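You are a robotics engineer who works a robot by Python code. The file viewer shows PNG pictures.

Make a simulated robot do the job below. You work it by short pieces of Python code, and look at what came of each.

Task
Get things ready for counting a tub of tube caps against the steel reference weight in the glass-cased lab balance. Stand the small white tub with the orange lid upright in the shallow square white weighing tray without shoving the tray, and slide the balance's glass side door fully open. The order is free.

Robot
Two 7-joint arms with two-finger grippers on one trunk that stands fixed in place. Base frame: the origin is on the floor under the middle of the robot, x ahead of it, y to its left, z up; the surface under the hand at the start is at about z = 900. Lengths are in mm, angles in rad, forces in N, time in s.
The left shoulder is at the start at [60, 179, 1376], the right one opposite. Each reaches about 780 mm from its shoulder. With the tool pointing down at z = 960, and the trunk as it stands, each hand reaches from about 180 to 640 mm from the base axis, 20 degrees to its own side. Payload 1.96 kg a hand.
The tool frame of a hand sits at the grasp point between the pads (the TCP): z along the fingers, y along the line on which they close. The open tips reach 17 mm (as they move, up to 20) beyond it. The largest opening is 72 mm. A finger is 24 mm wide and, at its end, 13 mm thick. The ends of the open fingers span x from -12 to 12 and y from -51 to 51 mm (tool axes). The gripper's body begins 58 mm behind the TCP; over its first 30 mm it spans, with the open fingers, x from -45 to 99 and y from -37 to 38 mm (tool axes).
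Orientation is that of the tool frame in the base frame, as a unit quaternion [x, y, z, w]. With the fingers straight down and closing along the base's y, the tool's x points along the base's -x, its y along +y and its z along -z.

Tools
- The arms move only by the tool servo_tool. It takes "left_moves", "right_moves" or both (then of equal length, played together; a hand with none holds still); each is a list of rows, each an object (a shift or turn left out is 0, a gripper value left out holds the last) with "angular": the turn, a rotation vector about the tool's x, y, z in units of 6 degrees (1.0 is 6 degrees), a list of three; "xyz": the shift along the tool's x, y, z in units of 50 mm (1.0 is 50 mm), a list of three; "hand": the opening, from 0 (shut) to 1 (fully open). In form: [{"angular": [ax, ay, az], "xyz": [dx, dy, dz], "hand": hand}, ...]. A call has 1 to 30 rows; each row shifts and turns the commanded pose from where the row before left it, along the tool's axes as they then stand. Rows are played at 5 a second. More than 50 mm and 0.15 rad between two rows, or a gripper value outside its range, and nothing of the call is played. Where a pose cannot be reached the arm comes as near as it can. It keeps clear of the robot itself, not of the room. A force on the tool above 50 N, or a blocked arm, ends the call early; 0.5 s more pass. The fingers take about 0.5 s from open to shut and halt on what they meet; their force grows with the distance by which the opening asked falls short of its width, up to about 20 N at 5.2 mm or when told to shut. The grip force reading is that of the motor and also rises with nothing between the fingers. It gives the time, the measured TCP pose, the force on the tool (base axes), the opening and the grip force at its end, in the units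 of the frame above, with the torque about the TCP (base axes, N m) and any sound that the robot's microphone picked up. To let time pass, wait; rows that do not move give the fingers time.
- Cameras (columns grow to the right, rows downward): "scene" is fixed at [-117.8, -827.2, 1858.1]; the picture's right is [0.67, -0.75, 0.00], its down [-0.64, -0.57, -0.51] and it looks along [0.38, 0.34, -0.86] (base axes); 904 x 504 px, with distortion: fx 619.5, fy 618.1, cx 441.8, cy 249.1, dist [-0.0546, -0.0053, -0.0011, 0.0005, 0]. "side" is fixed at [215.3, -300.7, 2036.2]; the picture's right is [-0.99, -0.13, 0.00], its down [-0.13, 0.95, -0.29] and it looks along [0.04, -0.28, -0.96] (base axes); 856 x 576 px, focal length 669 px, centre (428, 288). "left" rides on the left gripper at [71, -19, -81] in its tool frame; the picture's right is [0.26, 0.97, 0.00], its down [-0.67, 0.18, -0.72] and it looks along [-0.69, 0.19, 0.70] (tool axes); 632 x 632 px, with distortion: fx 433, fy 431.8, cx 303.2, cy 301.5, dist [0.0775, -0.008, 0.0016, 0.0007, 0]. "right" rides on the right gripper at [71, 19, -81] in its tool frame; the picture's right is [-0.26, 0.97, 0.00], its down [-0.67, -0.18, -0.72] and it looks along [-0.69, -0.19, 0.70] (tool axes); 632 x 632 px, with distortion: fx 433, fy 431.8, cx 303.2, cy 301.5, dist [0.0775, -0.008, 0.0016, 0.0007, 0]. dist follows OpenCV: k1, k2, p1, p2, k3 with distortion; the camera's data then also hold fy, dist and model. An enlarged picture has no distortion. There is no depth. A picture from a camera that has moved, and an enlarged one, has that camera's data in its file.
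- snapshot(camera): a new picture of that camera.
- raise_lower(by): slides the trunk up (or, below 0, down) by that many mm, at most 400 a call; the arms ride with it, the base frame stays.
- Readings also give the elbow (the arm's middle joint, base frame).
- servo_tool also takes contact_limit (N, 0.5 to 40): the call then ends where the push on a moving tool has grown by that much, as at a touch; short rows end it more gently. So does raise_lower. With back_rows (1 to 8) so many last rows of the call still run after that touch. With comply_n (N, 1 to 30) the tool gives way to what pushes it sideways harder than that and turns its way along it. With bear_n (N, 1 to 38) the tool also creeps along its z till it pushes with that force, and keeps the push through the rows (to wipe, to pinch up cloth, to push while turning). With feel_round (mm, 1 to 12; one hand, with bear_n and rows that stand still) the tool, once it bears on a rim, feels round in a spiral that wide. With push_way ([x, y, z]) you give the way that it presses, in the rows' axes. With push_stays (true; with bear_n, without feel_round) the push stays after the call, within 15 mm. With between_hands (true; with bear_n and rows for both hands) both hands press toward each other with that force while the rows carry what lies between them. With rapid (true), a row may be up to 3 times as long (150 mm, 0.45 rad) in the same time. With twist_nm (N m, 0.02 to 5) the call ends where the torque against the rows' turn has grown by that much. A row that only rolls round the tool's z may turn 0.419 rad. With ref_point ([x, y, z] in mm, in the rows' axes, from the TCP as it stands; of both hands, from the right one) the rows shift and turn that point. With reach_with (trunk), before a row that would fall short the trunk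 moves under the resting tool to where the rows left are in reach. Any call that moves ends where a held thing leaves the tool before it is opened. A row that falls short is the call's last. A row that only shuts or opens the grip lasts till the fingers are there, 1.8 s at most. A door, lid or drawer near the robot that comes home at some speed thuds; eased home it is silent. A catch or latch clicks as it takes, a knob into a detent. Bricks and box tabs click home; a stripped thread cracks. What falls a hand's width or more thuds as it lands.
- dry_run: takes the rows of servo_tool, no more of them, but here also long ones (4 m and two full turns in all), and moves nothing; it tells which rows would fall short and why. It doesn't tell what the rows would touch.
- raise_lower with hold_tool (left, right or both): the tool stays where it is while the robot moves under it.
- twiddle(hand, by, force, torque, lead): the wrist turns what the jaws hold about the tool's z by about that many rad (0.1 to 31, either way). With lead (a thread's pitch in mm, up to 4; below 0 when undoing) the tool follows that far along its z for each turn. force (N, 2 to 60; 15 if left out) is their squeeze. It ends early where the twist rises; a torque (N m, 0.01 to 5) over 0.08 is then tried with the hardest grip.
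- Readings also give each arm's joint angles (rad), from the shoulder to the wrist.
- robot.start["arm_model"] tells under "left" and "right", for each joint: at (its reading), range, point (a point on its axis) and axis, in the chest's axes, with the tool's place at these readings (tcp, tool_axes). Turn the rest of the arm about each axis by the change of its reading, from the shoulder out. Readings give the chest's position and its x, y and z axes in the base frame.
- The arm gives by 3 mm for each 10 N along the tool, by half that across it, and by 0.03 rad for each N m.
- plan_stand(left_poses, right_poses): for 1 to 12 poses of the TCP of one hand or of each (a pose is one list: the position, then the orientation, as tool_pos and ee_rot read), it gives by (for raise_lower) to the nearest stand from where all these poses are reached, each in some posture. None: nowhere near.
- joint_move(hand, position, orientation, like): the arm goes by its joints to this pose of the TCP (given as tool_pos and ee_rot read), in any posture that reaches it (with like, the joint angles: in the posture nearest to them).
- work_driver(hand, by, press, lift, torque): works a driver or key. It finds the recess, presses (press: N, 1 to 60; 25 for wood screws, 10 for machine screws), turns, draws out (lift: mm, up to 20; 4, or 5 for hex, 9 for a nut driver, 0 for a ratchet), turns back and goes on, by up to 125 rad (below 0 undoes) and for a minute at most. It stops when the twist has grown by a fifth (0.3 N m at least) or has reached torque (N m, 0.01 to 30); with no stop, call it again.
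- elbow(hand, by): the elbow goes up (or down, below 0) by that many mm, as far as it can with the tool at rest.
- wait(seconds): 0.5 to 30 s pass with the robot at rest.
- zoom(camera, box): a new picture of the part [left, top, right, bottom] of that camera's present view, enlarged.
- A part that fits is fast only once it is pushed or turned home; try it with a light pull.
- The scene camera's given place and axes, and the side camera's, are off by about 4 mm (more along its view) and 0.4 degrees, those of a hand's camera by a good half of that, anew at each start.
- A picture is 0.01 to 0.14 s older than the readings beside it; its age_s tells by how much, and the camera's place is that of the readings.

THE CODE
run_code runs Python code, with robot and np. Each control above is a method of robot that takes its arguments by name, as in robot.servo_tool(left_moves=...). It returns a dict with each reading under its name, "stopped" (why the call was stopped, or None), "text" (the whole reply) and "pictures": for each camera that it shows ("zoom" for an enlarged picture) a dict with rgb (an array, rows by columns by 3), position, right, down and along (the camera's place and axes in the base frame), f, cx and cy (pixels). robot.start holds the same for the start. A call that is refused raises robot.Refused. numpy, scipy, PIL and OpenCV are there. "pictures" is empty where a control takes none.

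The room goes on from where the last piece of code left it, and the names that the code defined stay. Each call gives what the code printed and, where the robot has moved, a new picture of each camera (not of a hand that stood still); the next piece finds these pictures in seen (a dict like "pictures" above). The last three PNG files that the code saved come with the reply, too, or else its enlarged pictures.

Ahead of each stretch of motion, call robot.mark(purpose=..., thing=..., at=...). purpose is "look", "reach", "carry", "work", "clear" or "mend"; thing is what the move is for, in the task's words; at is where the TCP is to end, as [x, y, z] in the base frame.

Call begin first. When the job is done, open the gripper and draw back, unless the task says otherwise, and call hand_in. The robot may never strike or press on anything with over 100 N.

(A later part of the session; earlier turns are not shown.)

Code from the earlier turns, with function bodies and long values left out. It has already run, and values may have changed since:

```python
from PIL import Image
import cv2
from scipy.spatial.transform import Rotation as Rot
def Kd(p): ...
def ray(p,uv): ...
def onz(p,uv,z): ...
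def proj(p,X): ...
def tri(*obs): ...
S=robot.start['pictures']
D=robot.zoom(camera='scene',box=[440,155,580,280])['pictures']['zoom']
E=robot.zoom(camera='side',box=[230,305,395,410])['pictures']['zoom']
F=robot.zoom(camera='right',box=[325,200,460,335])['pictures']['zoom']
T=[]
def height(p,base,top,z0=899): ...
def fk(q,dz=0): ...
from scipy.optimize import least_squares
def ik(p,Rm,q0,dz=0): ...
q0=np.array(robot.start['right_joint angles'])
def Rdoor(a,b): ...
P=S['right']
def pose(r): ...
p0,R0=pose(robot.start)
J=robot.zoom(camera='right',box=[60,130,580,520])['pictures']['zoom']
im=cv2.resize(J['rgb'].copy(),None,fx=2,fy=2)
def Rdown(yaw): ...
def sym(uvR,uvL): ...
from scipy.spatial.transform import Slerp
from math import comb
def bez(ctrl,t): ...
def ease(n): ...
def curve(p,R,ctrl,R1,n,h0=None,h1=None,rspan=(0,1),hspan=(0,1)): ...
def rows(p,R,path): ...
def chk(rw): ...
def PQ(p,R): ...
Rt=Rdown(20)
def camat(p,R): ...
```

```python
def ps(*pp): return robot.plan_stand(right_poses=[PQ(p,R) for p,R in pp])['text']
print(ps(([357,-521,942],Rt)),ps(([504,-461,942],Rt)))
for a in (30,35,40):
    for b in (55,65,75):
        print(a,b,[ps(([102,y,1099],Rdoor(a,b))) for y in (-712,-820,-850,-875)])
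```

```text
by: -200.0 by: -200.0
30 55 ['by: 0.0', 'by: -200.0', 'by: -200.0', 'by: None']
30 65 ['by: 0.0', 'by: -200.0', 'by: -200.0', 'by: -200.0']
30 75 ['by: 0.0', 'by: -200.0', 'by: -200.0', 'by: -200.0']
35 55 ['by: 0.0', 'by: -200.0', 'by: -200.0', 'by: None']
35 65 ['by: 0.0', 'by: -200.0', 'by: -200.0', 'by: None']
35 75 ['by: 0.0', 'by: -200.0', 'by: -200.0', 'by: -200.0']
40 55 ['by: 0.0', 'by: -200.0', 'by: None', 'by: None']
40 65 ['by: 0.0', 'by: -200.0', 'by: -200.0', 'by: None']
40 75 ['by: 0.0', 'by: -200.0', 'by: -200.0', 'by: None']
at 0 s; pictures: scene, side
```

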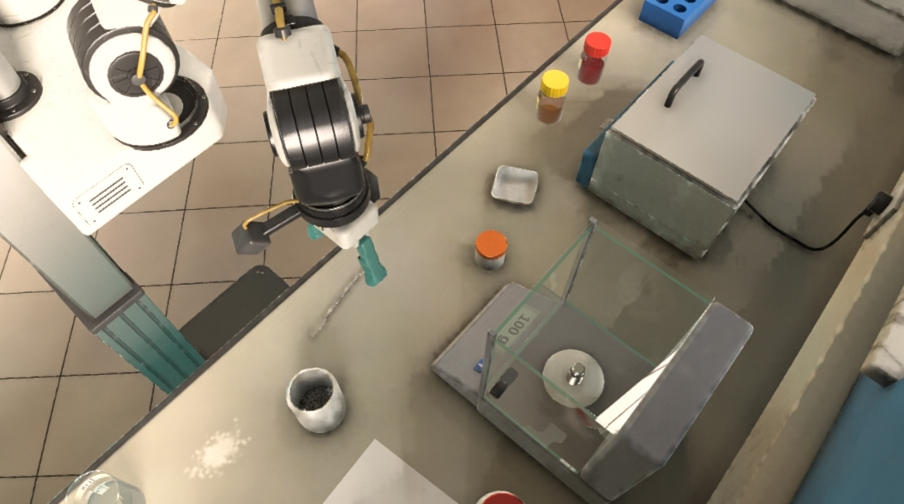

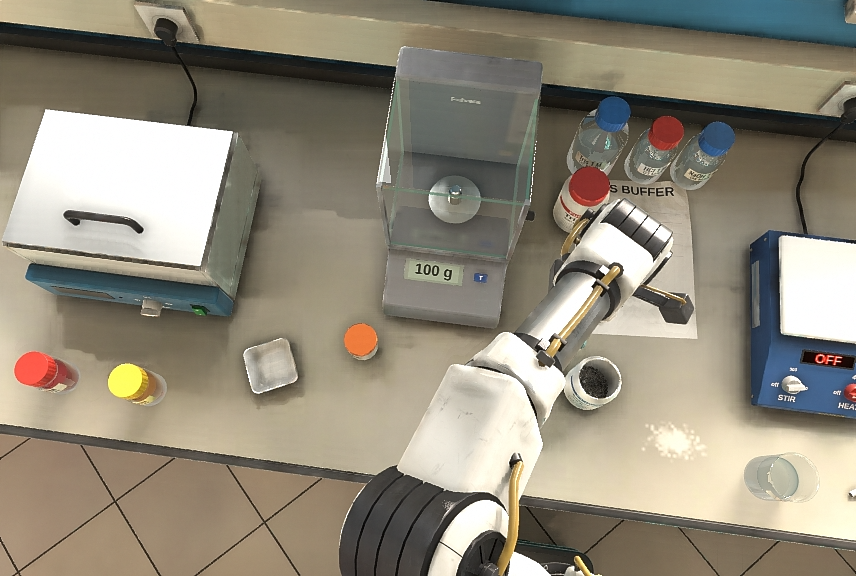

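```python
print('bench edge',onz(S['side'],(200,457),900),onz(S['side'],(700,518),900))
robot.mark(purpose='reach',thing='small white tub with the orange lid',at=[357,-521,943])
r=robot.raise_lower(by=-170); print(r['text'])
p,R=pose(r)
path=curve(p,R,[[230,-515,1125],[357,-521,1085],[357,-521,1005]],Rt,14)
rw=rows(p,R,path); print(chk(rw))
d=robot.dry_run(right_moves=rw); print(d['text']); print(d.keys())
```

```text
bench edge [ 594.09948356 -299.18937586  900.        ] [-224.11492436 -312.26340516  900.        ]
clock: 2.7
left_tool_pos: [400.1, -42.0, 1147.3]
left_ee_rot: [0.0, 1.0, 0.001, -0.001]
left_ft_force: [0.5, 1.0, -0.4]
left_torque: [-0.01, 0.0, 0.01]
left_opening: 72.0
left_grip_force: 0.0
left_joint angles: [0.461, 0.908, 1.499, 1.768, 2.218, -1.395, -1.92]
left_elbow: [266.7, 242.0, 1369.1]
right_tool_pos: [69.6, -527.1, 1127.6]
right_ee_rot: [0.001, 1.0, 0.0, -0.002]
right_ft_force: [-0.2, 0.0, -0.7]
right_torque: [0.03, -0.02, 0.01]
right_opening: 71.9
right_grip_force: 0.1
right_joint angles: [0.316, 0.658, -1.499, 2.044, -2.416, -1.161, 1.004]
right_elbow: [207.1, -263.2, 1415.6]
trunk travel left (down, up): [-751.0, 239.0]
chest position: [0.8, -1.0, 1205.9]
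chest axes: [[1.0, 0.0, -0.0011], [0.0, 1.0, 0.0012], [0.0011, -0.0012, 1.0]]
(14, np.float64(34.3), np.float64(0.036))
every row is in reach
dict_keys(['stopped', 'text', 'every row is in reach', 'pictures'])
at 3 s; pictures: scene, right, left, side
```

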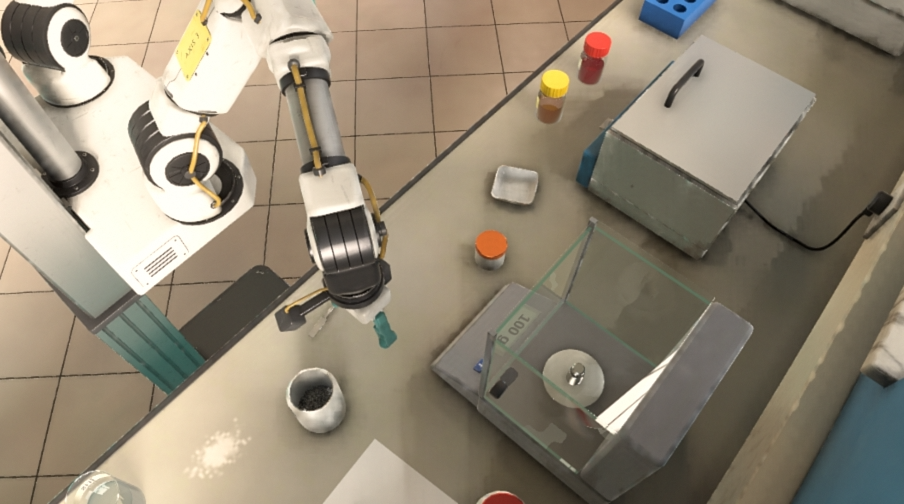

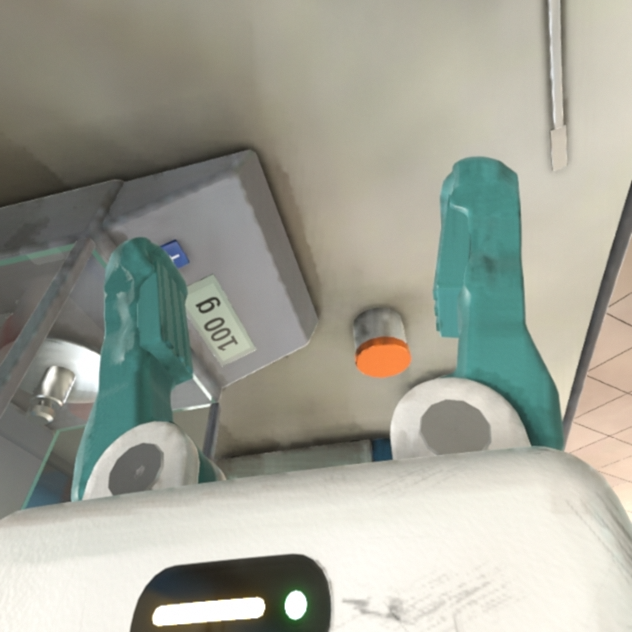

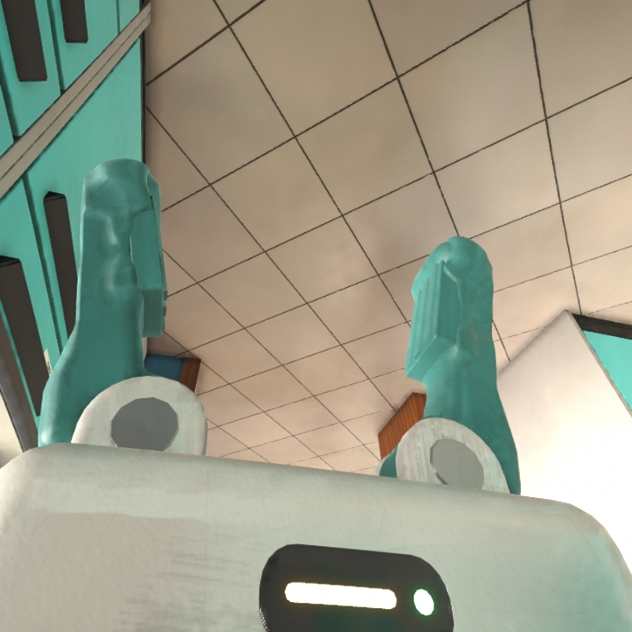

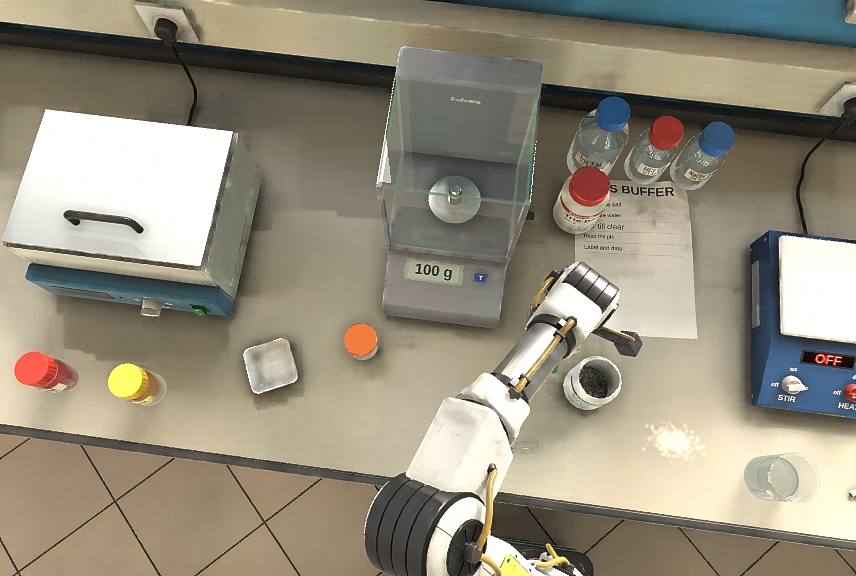

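```python
P1=seen['right']
r=robot.servo_tool(right_moves=rw)
def show(r):
    print('stopped',r['stopped']); print('\n'.join(l for l in r['text'].split('\n') if not l.startswith('left') and not l.startswith('chest axes')))
show(r)
P2=r['pictures']['right']
K1=robot.zoom(camera='right',box=[180,40,430,290])['pictures']['zoom']
K2=robot.zoom(camera='right',box=[275,255,465,445])['pictures']['zoom']
```

```text
stopped None
clock: 6.6
right_tool_pos: [355.1, -517.9, 1007.7]
right_ee_rot: [-0.175, 0.985, 0.002, 0.002]
right_ft_force: [-0.3, 0.5, 0.2]
right_torque: [0.0, 0.02, -0.01]
right_opening: 71.9
right_grip_force: 0.1
right_joint angles: [0.112, 1.058, -1.065, 1.644, -2.107, -1.098, 1.302]
right_elbow: [301.3, -235.1, 1327.3]
right joints allow a turn about the tool's z of: [1.745, -4.712]
trunk travel left (down, up): [-751.0, 239.0]
chest position: [1.7, -1.2, 1206.2]
Traceback (most recent call last):
  File "code12", line 7, in <module>
    P2=r['pictures']['right']
       ~~~~~~~~~~~~~^^^^^^^^^
KeyError: 'right'
at 7 s; pictures: scene, right, side
```

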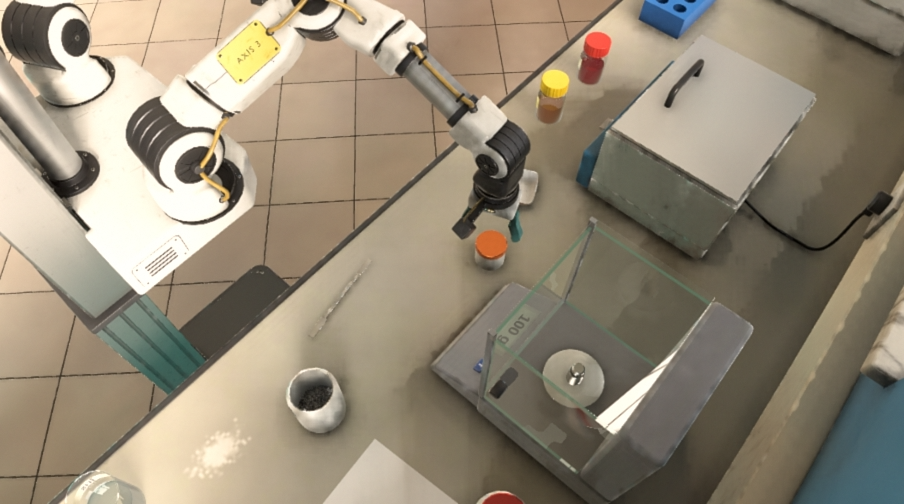

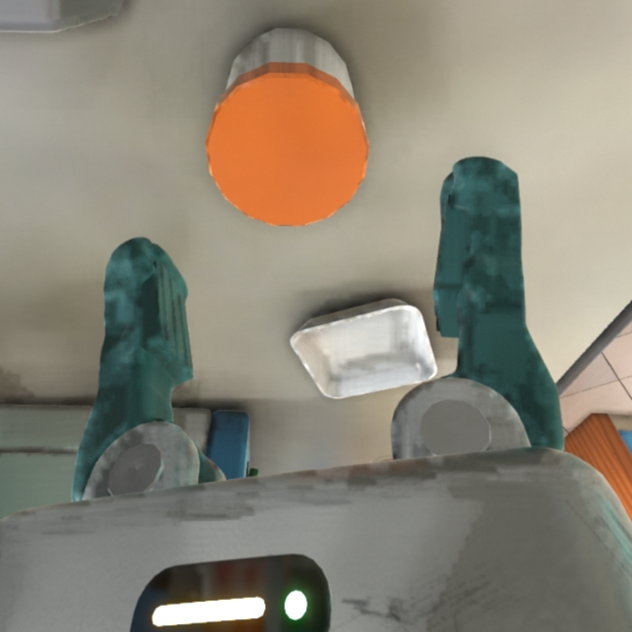

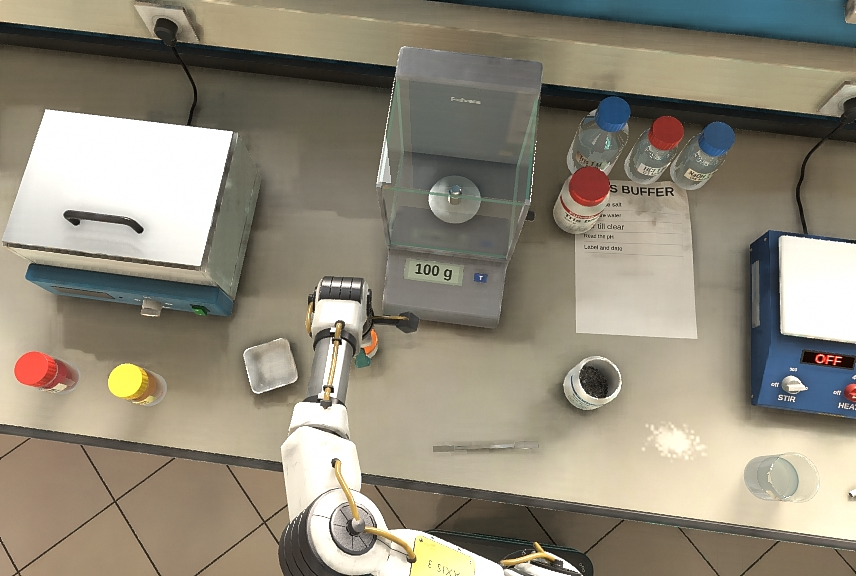

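```python
P2=seen['right']; print(r['pictures'].keys())
p2,R2=pose(r)
print('cam in tool',R2.T@(P2['position']-p2), R0.T@(P['position']-p0))
K1=robot.zoom(camera='right',box=[170,10,410,250])['pictures']['zoom']
K2=robot.zoom(camera='right',box=[275,255,465,445])['pictures']['zoom']
K3=robot.zoom(camera='scene',box=[440,160,580,280])['pictures']['zoom']
print(fk(r['right_joint angles'],-168.6)[0])
```

```text
dict_keys([])
cam in tool [ 70.48781805  18.48264429 -80.26823386] [ 71.56788616  19.55723211 -82.01446423]
[ 352.68409208 -519.84988073 1010.31751096]
at 7 s; pictures: 061_zoom.png, 062_zoom.png, 063_zoom.png
```

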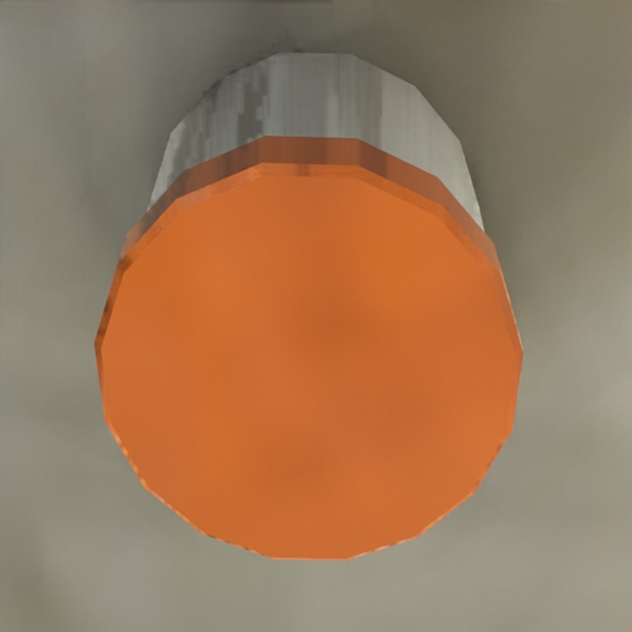

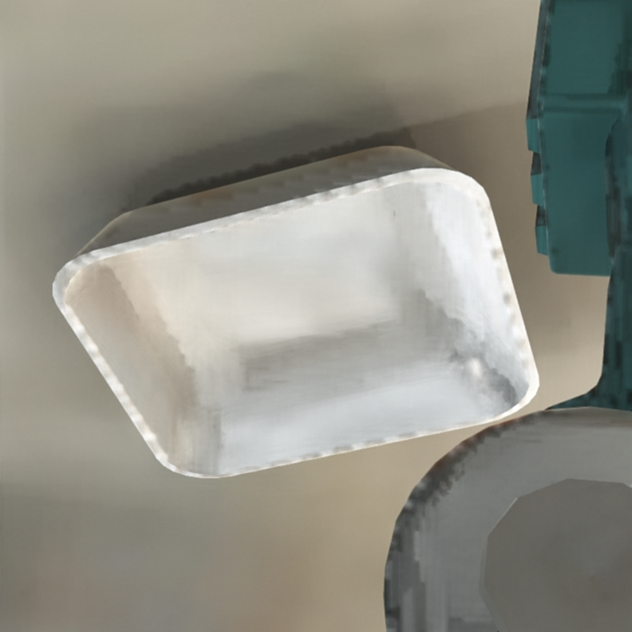

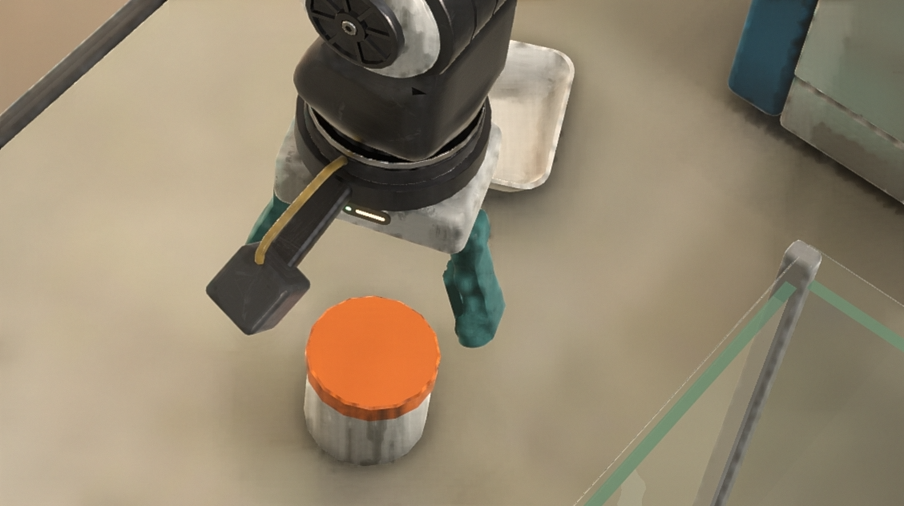

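```python
def circ(pts):
    pts=np.array(pts)[:,:2]; s=np.linalg.lstsq(np.c_[2*pts,np.ones(len(pts))],(pts**2).sum(1),rcond=None)[0]
    return s[:2].round(1),round(2*np.sqrt(s[2]+s[:2]@s[:2]),1)
lidpx=[(261,164),(358,166),(442,205),(500,273),(523,351),(513,428),(475,492),(416,538),(346,559),(274,557),(205,535),(146,489),(106,424),(95,346),(118,266),(176,199)]
for z in (940,943,946,949,952): print(z,circ([onz(K1,c,z) for c in lidpx]))
for z in (895,900,905): print('bottom',z,circ([onz(K1,c,z) for c in [(170,133),(217,80),(281,53),(352,55),(415,85),(459,139)]]))
for z in (932,935,938): print('lid low',z,circ([onz(K1,c,z) for c in [(128,232),(184,170),(264,137),(356,139),(437,176),(493,241)]]))
# tray outer edges: near(-x), +y, far(+x), -y
edges={'K2':(K2,[[(95,252),(405,173)],[(488,200),(537,368)],[(500,419),(225,476)],[(57,305),(155,453)]]),
'E':(E,[[(306,206),(351,366)],[(330,416),(160,472)],[(113,452),(70,285)],[(95,240),(262,187)]]),
'D':(D,[[(395,176),(515,201)],[(376,150),(403,57)],[(432,42),(552,67)],[(569,92),(546,187)]])}
def sq(p,ed,z):
    L=[[onz(p,c,z)[:2] for c in e] for e in ed]; cs=[]
    for i in range(4):
        (a,b),(c,d)=L[i],L[(i+1)%4]; t=np.linalg.solve(np.stack([b-a,c-d],1),c-a); cs.append(a+(b-a)*t[0])
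    cs=np.array(cs); return cs.mean(0).round(1),np.linalg.norm(cs-np.roll(cs,1,0),axis=1).round(1)
for z in (913,916,919,922):
    print(z,[(k,sq(p,e,z)) for k,(p,e) in edges.items()])
for z in (897,900,903): print('tray foot',z,onz(K2,(135,210),z),onz(K2,(385,147),z))
print('lid tri',tri((K1,(309,375)),(P1,(383,360))),tri((K1,(309,375)),(F,(195,246))))
```

```text
940 (array([ 360.5, -523.6]), np.float64(58.9))
943 (array([ 359. , -523.6]), np.float64(57.7))
946 (array([ 357.4, -523.6]), np.float64(56.5))
949 (array([ 355.8, -523.7]), np.float64(55.3))
952 (array([ 354.2, -523.7]), np.float64(54.1))
bottom 895 (array([ 358.1, -523.8]), np.float64(54.4))
bottom 900 (array([ 356.1, -523.8]), np.float64(53.0))
bottom 905 (array([ 354.1, -523.8]), np.float64(51.5))
lid low 932 (array([ 360.1, -523.6]), np.float64(59.0))
lid low 935 (array([ 358.6, -523.6]), np.float64(57.8))
lid low 938 (array([ 357.1, -523.6]), np.float64(56.7))
913 [('K2', (array([ 511.8, -462.5]), array([83.4, 83. , 83.3, 83.1]))), ('E', (array([ 505.8, -462.6]), array([80.3, 80.3, 80.7, 80.2]))), ('D', (array([ 503.6, -460.6]), array([80.6, 81.7, 80.4, 81. ])))]
916 [('K2', (array([ 507.9, -463.6]), array([82. , 81.6, 81.9, 81.7]))), ('E', (array([ 505. , -462.2]), array([80.1, 80.1, 80.5, 80. ]))), ('D', (array([ 501.6, -461.8]), array([80.3, 81.4, 80.1, 80.7])))]
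919 [('K2', (array([ 504. , -464.6]), array([80.5, 80.2, 80.5, 80.2]))), ('E', (array([ 504.2, -461.7]), array([79.8, 79.9, 80.2, 79.7]))), ('D', (array([ 499.6, -462.9]), array([80.1, 81.2, 79.9, 80.5])))]
922 [('K2', (array([ 500. , -465.7]), array([79.1, 78.8, 79. , 78.8]))), ('E', (array([ 503.4, -461.3]), array([79.6, 79.7, 80. , 79.5]))), ('D', (array([ 497.6, -464.1]), array([79.8, 80.9, 79.6, 80.2])))]
tray foot 897 [ 492.86975978 -498.54724838  897.        ] [ 471.36623617 -453.49860978  897.        ]
tray foot 900 [ 489.55717835 -498.96653655  900.        ] [ 468.39193775 -454.62658131  900.        ]
tray foot 903 [ 486.24459692 -499.38582473  903.        ] [ 465.41763933 -455.75455284  903.        ]
lid tri (array([ 354.9, -523.5,  947.4]), [0.4, 0.4]) (array([ 350.5, -522.9,  956.3]), [1.0, 1.0])
at 7 s; pictures: none, as the robot has not moved
```

```python
robot.mark(purpose='reach',thing='small white tub with the orange lid',at=[356.5,-523,943])
p,R=pose(r)
path=curve(p,R,[[356.3,-523,985],[356.3,-523,943]],R,5)
rw=rows(p,R,path); print(chk(rw))
r=robot.servo_tool(right_moves=rw); show(r)
```

```text
(5, np.float64(18.3), np.float64(0.0))
stopped None
clock: 8.1
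right_tool_pos: [355.7, -526.1, 942.1]
right_ee_rot: [-0.175, 0.985, 0.002, 0.002]
right_ft_force: [0.0, -0.6, 0.6]
right_torque: [0.0, 0.0, -0.01]
right_opening: 71.9
right_grip_force: 0.1
right_joint angles: [0.197, 1.176, -0.942, 1.587, -2.03, -0.995, 1.274]
right_elbow: [309.8, -257.2, 1291.0]
right joints allow a turn about the tool's z of: [1.745, -4.712]
trunk travel left (down, up): [-751.0, 239.0]
chest position: [1.7, -1.4, 1205.8]
at 8 s; pictures: scene, right, side
```

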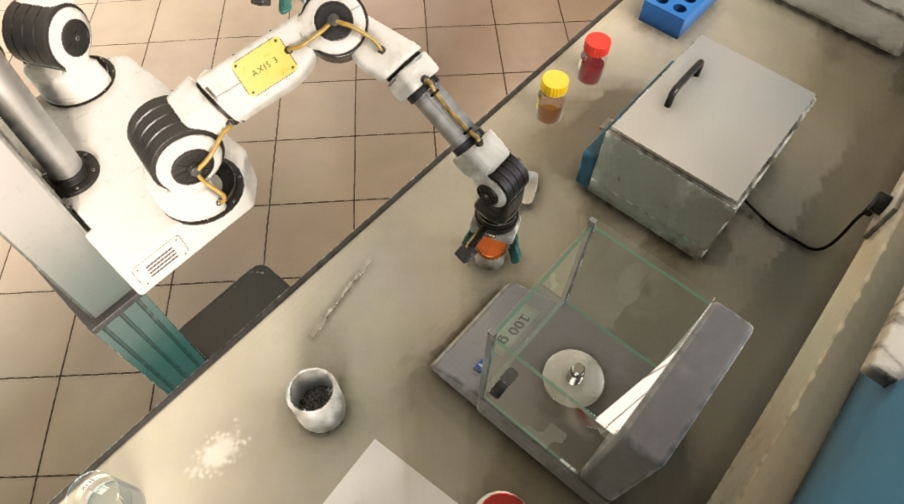

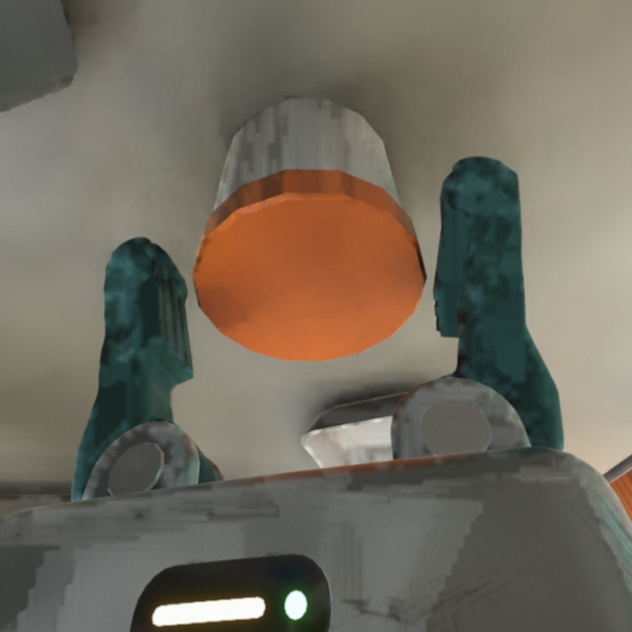

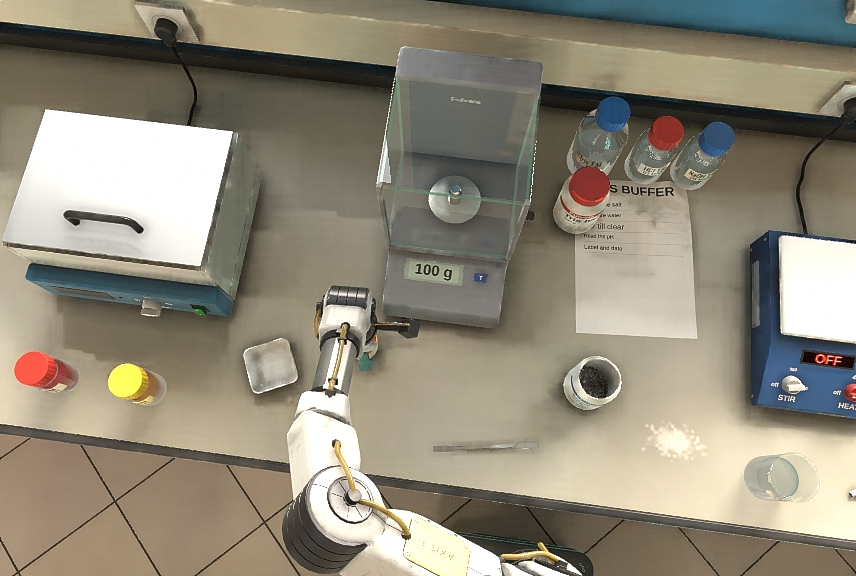

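```python
P3=seen['right']; p3,R3=pose(r)
def lidfit(pic,x0,h=9.0):
    im=pic['rgb'].astype(float); hsv=cv2.cvtColor(pic['rgb'],cv2.COLOR_RGB2HSV)
    m=((hsv[...,0]<18)&(hsv[...,1]>120)).astype(np.uint8)
    m=cv2.morphologyEx(m,cv2.MORPH_CLOSE,np.ones((5,5),np.uint8))
    c=max(cv2.findContours(m,cv2.RETR_EXTERNAL,cv2.CHAIN_APPROX_NONE)[0],key=cv2.contourArea)[:,0].astype(float)
    a=np.linspace(0,2*np.pi,72,endpoint=False); U=np.c_[np.cos(a),np.sin(a)]
    sup=(c@U.T).max(0)+0.5
    def f(x):
        ring=np.c_[x[0]+27.8*U[:,0],x[1]+27.8*U[:,1],np.full(72,x[2])]
        return (proj(pic,np.r_[ring,ring-[0,0,h]])@U.T).max(0)-sup
    s=least_squares(f,np.array(x0,float)); return s.x.round(1),round(float(np.std(s.fun)),2)
print(lidfit(P2,[356,-523,946]))
L3=lidfit(P3,[356,-523,946]);print(L3,'tool',R3.T@(L3[0]-p3),'cam in tool',R3.T@(P3['position']-p3))
print(onz(P3,(301,438),919),onz(K2,(53,285),919))
```

```text
(array([ 356.9, -523.7,  947.1]), 0.7)
(array([ 355.6, -524. ,  948.7]), 0.94) tool [-0.66005587  2.02728039 -6.59048257] cam in tool [ 71.02992213  20.18169231 -82.06527559]
[ 489.49610596 -514.65084868  919.        ] [ 490.37763156 -514.51182802  919.        ]
at 8 s; pictures: none, as the robot has not moved
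```

```python
r=robot.servo_tool(right_moves=[{'xyz':[0,1.3/50,0],'hand':0.85},{'hand':0.68},{}]); show(r)
```

```text
stopped None
clock: 9.2
right_tool_pos: [355.2, -523.6, 940.3]
right_ee_rot: [-0.175, 0.985, 0.003, 0.001]
right_ft_force: [0.0, -0.2, -0.3]
right_mean force: [-0.02, -0.29, -0.04]
right_torque: [0.02, -0.01, 0.02]
right_opening: 59.0
right_grip_force: 16.3
right_joint angles: [0.195, 1.176, -0.942, 1.588, -2.03, -0.993, 1.274]
right_elbow: [309.8, -257.2, 1291.0]
right joints allow a turn about the tool's z of: [1.745, -4.712]
trunk travel left (down, up): [-751.0, 239.0]
chest position: [1.8, -1.4, 1205.8]
at 9 s; pictures: scene, right, side
```

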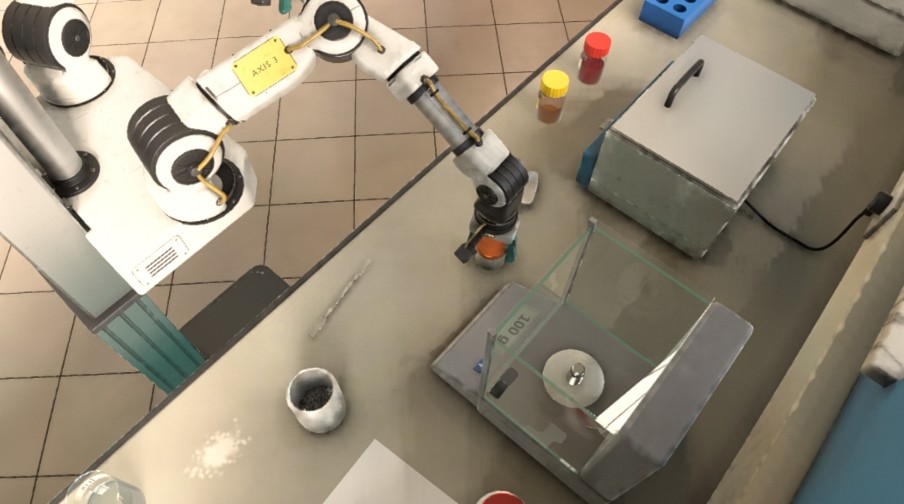

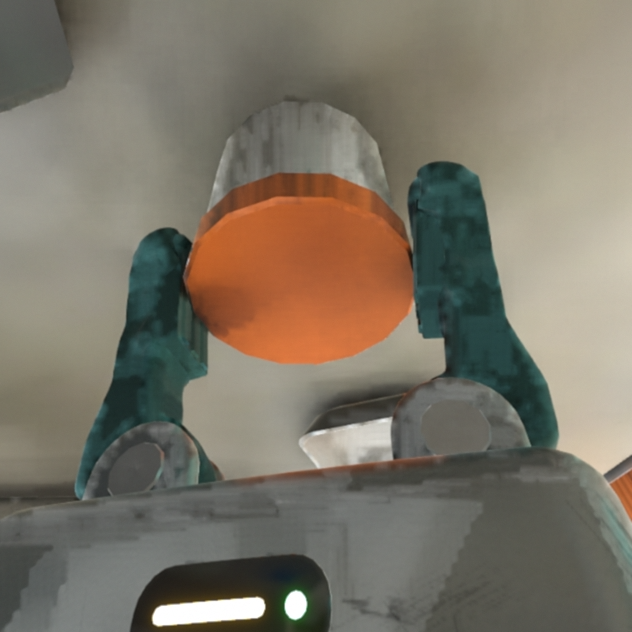

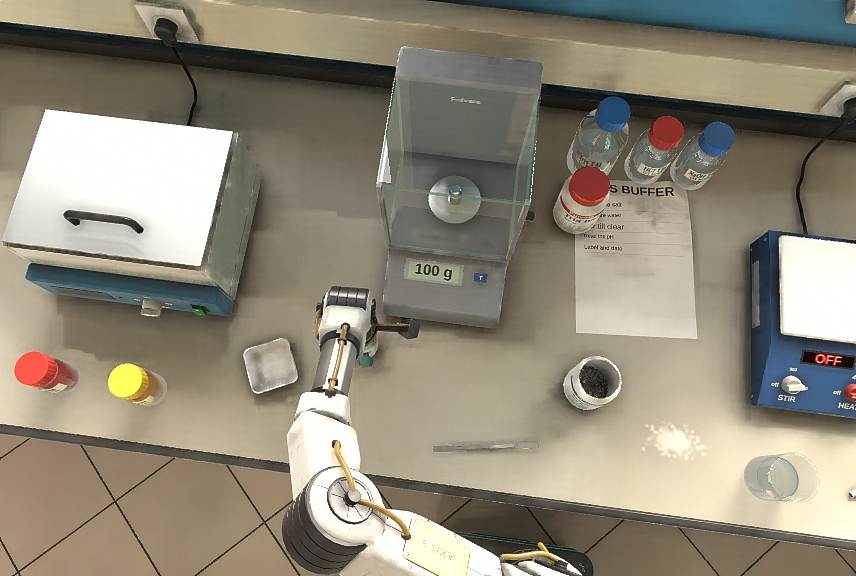

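```python
P4=seen['right']; p,R=pose(r); L4=lidfit(P4,[356,-523,946]); print(L4)
def incam(pic,X): return (np.array([pic['right'],pic['down'],pic['along']])@(X-pic['position'])).round(1)
print(incam(P4,L4[0]))
p=np.array([355.3,-524,941.])
Rp=Rot.from_euler('z',43,degrees=True).as_matrix()@R
robot.mark(purpose='carry',thing='small white tub with the orange lid',at=[504,-464.5,942])
path=curve(p,R,[[355.3,-524,1010],[420,-498,1000],[504,-464.5,1005],[504,-464.5,972]],Rp,13,rspan=(0.12,0.9))
rw=rows(p,R,path); print(chk(rw))
d=robot.dry_run(right_moves=rw); print(d['text'])
if 'every row' in d['text']:
    r=robot.servo_tool(right_moves=rw); show(r)
```

```text
(array([ 356.4, -524.7,  948. ]), 1.3)
[ -0.6  -1.5 105.5]
(13, np.float64(22.2), np.float64(0.105))
every row is in reach
stopped None
clock: 12.3
right_tool_pos: [505.7, -464.9, 973.4]
right_ee_rot: [-0.521, 0.853, -0.001, -0.001]
right_ft_force: [-0.7, -0.2, 0.5]
right_torque: [0.01, 0.0, 0.02]
right_opening: 59.0
right_grip_force: 16.2
right_joint angles: [0.096, 1.243, -0.902, 1.154, -2.192, -1.148, 1.045]
right_elbow: [318.7, -231.2, 1275.2]
right joints allow a turn about the tool's z of: [1.92, -4.189]
trunk travel left (down, up): [-751.0, 239.0]
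chest position: [2.2, -1.3, 1205.8]
at 12 s; pictures: scene, right, side
```

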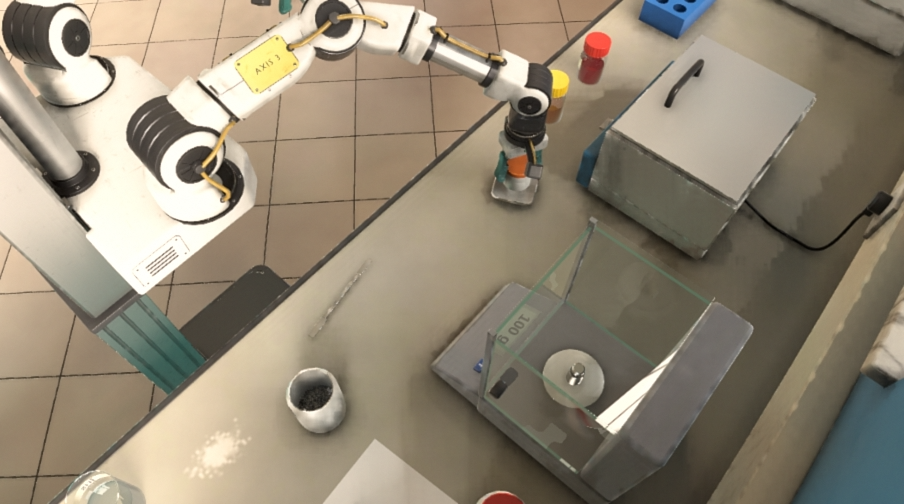

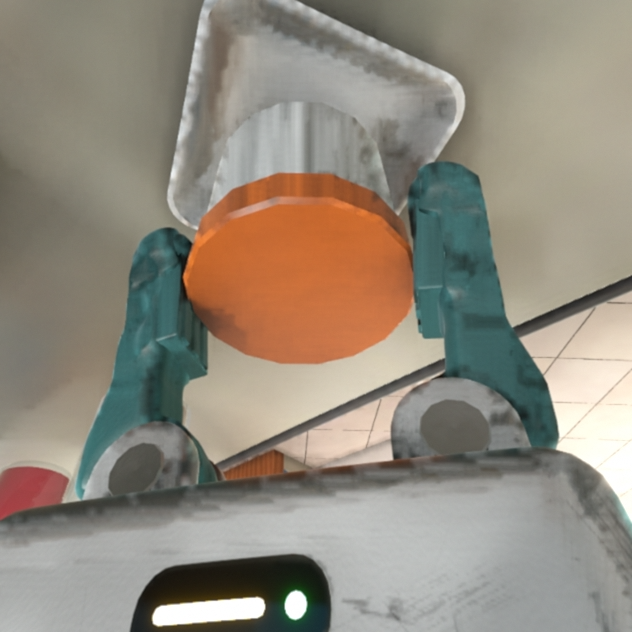

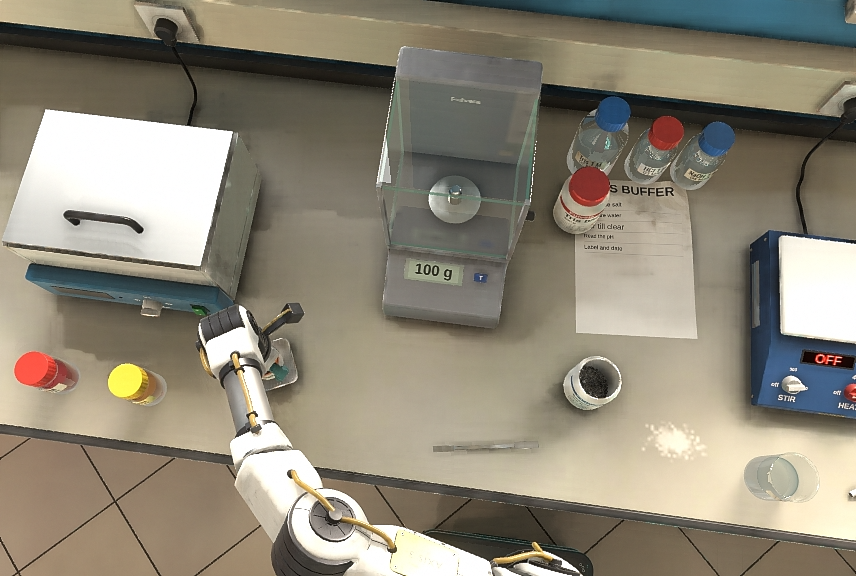

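```python
P5=seen['right']; p5,R5=pose(r)
L5=lidfit(P5,[504,-464,980]); print(L5,incam(P5,L5[0]),R5.T@(P5['position']-p5))
M1=robot.zoom(camera='right',box=[150,0,480,330])['pictures']['zoom']
M2=robot.zoom(camera='scene',box=[450,130,590,215])['pictures']['zoom']
```

```text
(array([ 504.9, -465. ,  979.9]), 1.24) [ -0.9  -1.6 105.4] [ 72.0477837   20.97055008 -81.21608765]
at 12 s; pictures: 071_zoom.png, 072_zoom.png
```

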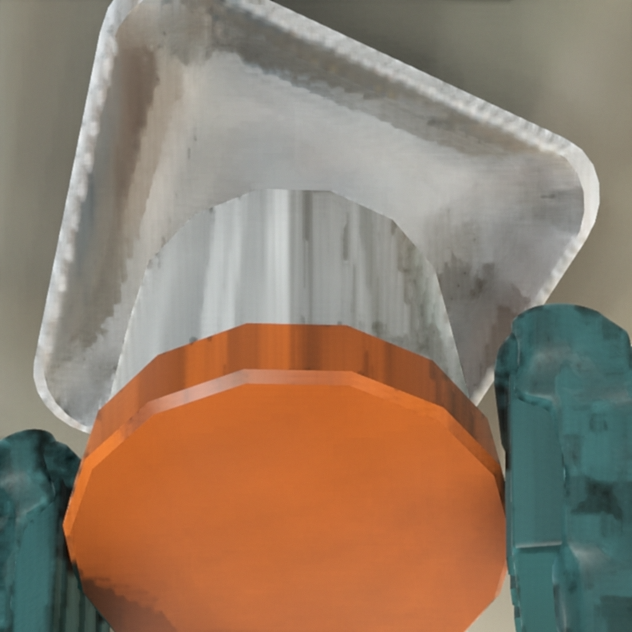

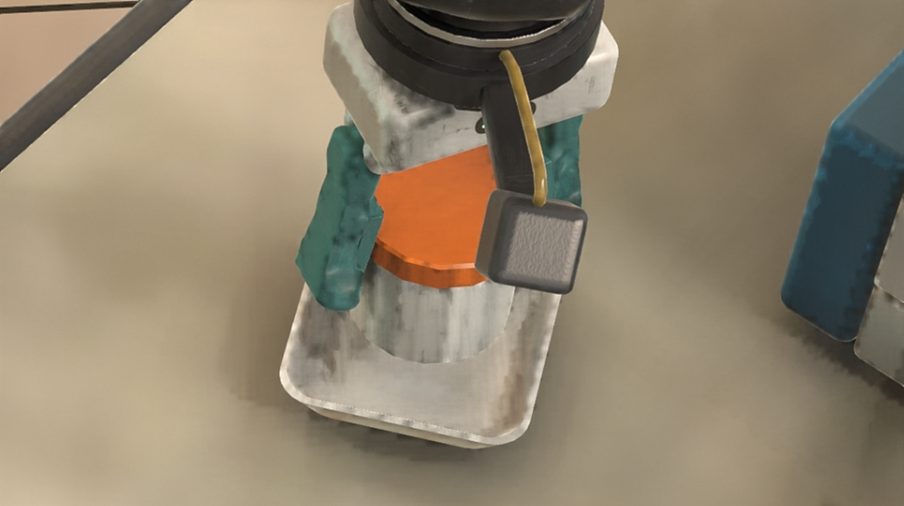

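```python
ed=[[(101,25),(36,355)],[(272,0),(565,140)],[(588,236),(545,303)]]
for z in (917,919,921):
    L=[[onz(M1,c,z)[:2] for c in e] for e in ed]
    def X(i,j):
        (a,b),(c,d)=L[i],L[j]; t=np.linalg.solve(np.stack([b-a,c-d],1),c-a); return a+(b-a)*t[0]
    c0,c1=X(0,1),X(1,2); s=np.linalg.norm(c1-c0); u=L[0][1]-L[0][0]; u/=np.linalg.norm(u)
    print(z,s.round(1),((c0+c1)/2+u*s/2).round(1))
bp=[(148,266),(188,219),(253,191),(330,191),(393,221),(432,268)]
for z in (930,932,934): print('tub foot',z,circ([onz(M1,c,z) for c in bp]))
```

```text
917 81.8 [ 503.4 -465.4]
919 80.6 [ 502.7 -466.2]
921 79.4 [ 502. -467.]
tub foot 930 (array([ 504.5, -465.3]), np.float64(52.1))
tub foot 932 (array([ 503.7, -466.2]), np.float64(51.3))
tub foot 934 (array([ 502.9, -467. ]), np.float64(50.5))
at 12 s; pictures: none, as the robot has not moved
```

```python
p,R=pose(r)
robot.mark(purpose='carry',thing='small white tub with the orange lid',at=[504,-465.7,941])
path=[(p+np.array(d),R,None) for d in ([-0.6,-0.3,-5],[-1.2,-0.6,-10],[-1.7,-0.8,-15],[-1.7,-0.8,-20],[-1.7,-0.8,-24.5],[-1.7,-0.8,-28],[-1.7,-0.8,-30],[-1.7,-0.8,-31.5],[-1.7,-0.8,-32.7])]
r=robot.servo_tool(right_moves=rows(p,R,path),contact_limit=2.5); show(r)
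```

```text
stopped stopped in row 8 (right hand): the force on the tool changed by as much as was asked; the commanded pose now lies on the row's line, as far along as the tool got
clock: 14.5
right_tool_pos: [502.8, -464.1, 946.0]
right_ee_rot: [-0.521, 0.853, -0.001, -0.001]
right_ft_force: [0.9, -0.4, -0.4]
right_torque: [0.04, 0.01, 0.0]
right_opening: 59.0
right_grip_force: 16.3
right_joint angles: [0.108, 1.297, -0.881, 1.138, -2.164, -1.108, 1.038]
right_elbow: [320.3, -233.6, 1259.8]
right joints allow a turn about the tool's z of: [1.92, -4.189]
trunk travel left (down, up): [-751.0, 239.0]
chest position: [2.8, -0.8, 1205.4]
stopped in row 8 (right hand): the force on the tool changed by as much as was asked; the commanded pose now lies on the row's line, as far along as the tool got
at 14 s; pictures: scene, right, side
```

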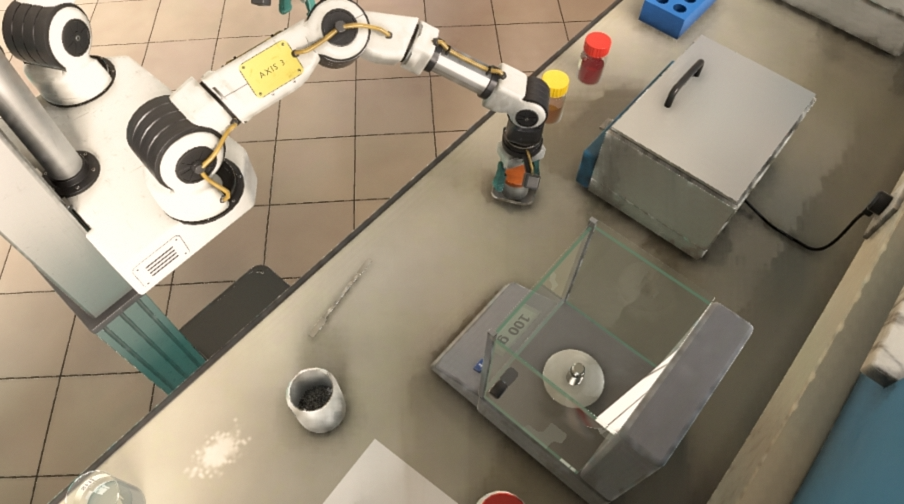

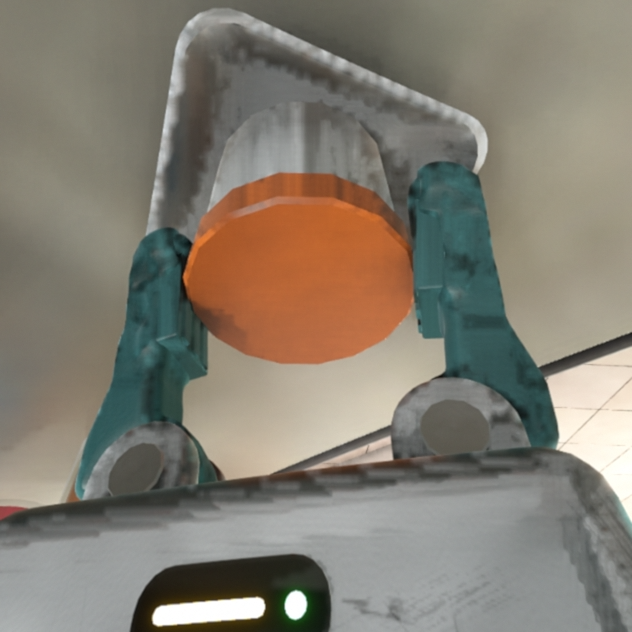

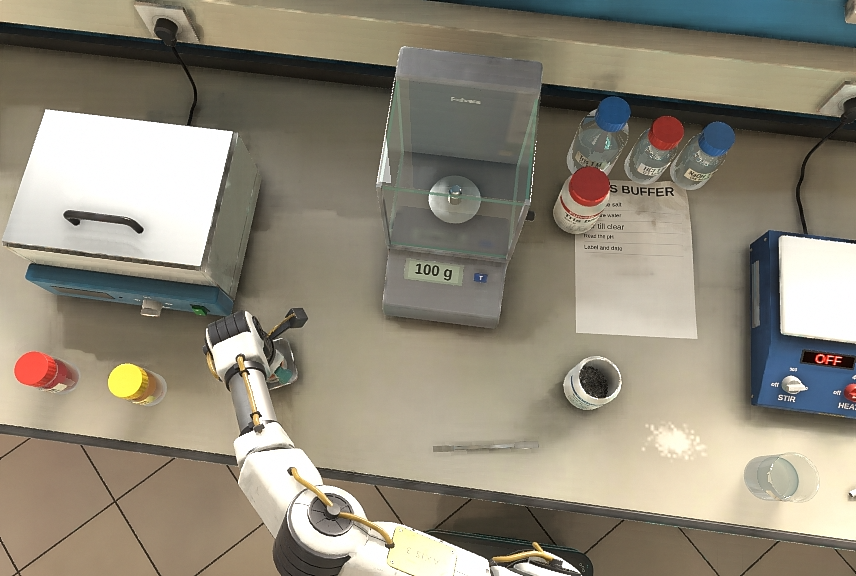

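```python
P6=seen['right']; p6,R6=pose(r)
L6=lidfit(P6,[504,-464,950]); print(L6,incam(P6,L6[0]),R6.T@(P6['position']-p6))
for q in ([0.195, 1.176, -0.942, 1.588, -2.03, -0.993, 1.274],[0.096, 1.243, -0.902, 1.154, -2.192, -1.148, 1.045],r['right_joint angles']): print(fk(q,-169)[0])
N1=robot.zoom(camera='right',box=[135,0,505,370])['pictures']['zoom']
N2=robot.zoom(camera='scene',box=[450,130,590,215])['pictures']['zoom']
N3=robot.zoom(camera='side',box=[230,305,395,410])['pictures']['zoom']
```

```text
(array([ 504.6, -463.9,  951.6]), 1.26) [ -0.9  -1.6 105.5] [ 70.6804875   18.74925629 -80.41836901]
[ 354.35598508 -524.18255071  945.30454616]
[ 501.70380482 -464.93261804  977.18915031]
[ 501.21503671 -464.34828029  949.97975696]
at 14 s; pictures: 075_zoom.png, 076_zoom.png, 077_zoom.png
```

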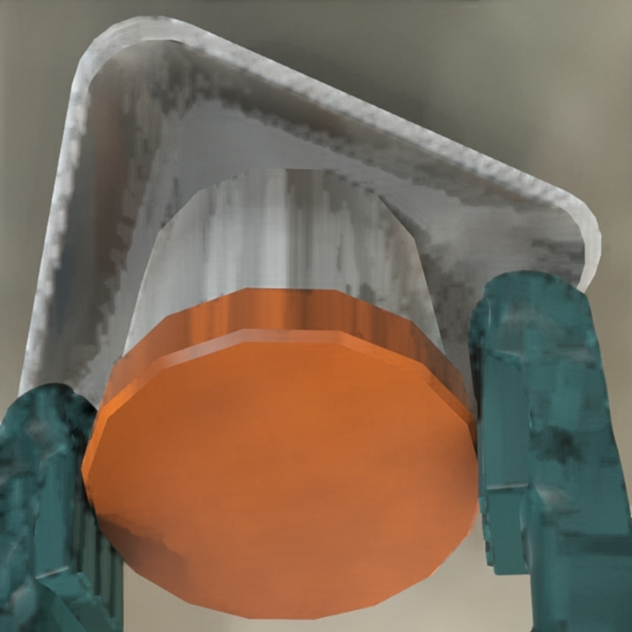

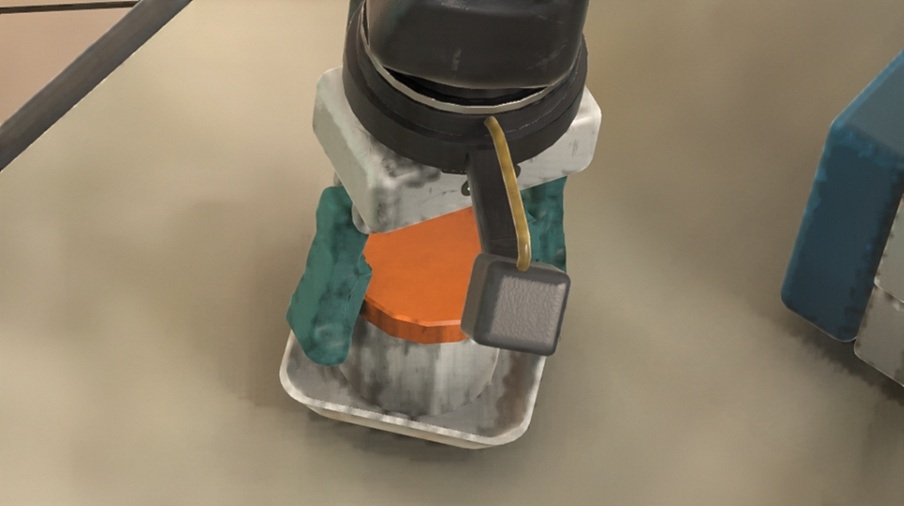

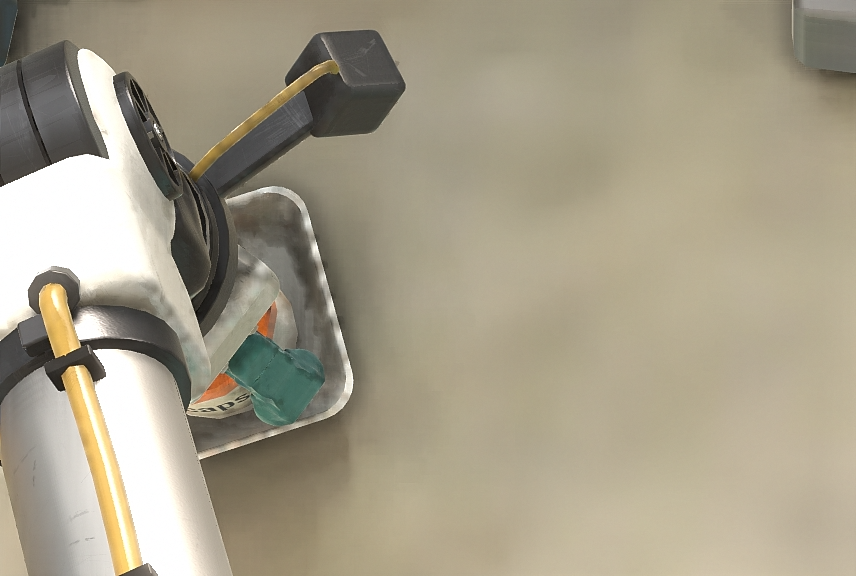

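```python
p,R=pose(r)
robot.mark(purpose='clear',thing='small white tub with the orange lid',at=[495,-465,1010])
pa=p+[0,0,-0.7]
path=[(pa,R,0.88),(pa,R,1.0)]+curve(pa,R,[pa+[0,0,45],[495,-465,1010]],R,4)
r=robot.servo_tool(right_moves=rows(p,R,path)); show(r)
```

```text
stopped None
clock: 16.8
right_tool_pos: [494.9, -466.5, 1009.8]
right_ee_rot: [-0.522, 0.853, 0.001, 0.0]
right_ft_force: [0.6, 0.2, -0.3]
right_torque: [-0.04, 0.01, -0.01]
right_opening: 72.3
right_grip_force: 0.1
right_joint angles: [0.068, 1.166, -0.951, 1.21, -2.21, -1.203, 1.021]
right_elbow: [313.4, -224.0, 1292.9]
right joints allow a turn about the tool's z of: [2.094, -4.189]
trunk travel left (down, up): [-751.0, 239.0]
chest position: [2.6, -0.8, 1205.4]
at 17 s; pictures: scene, right, side
```

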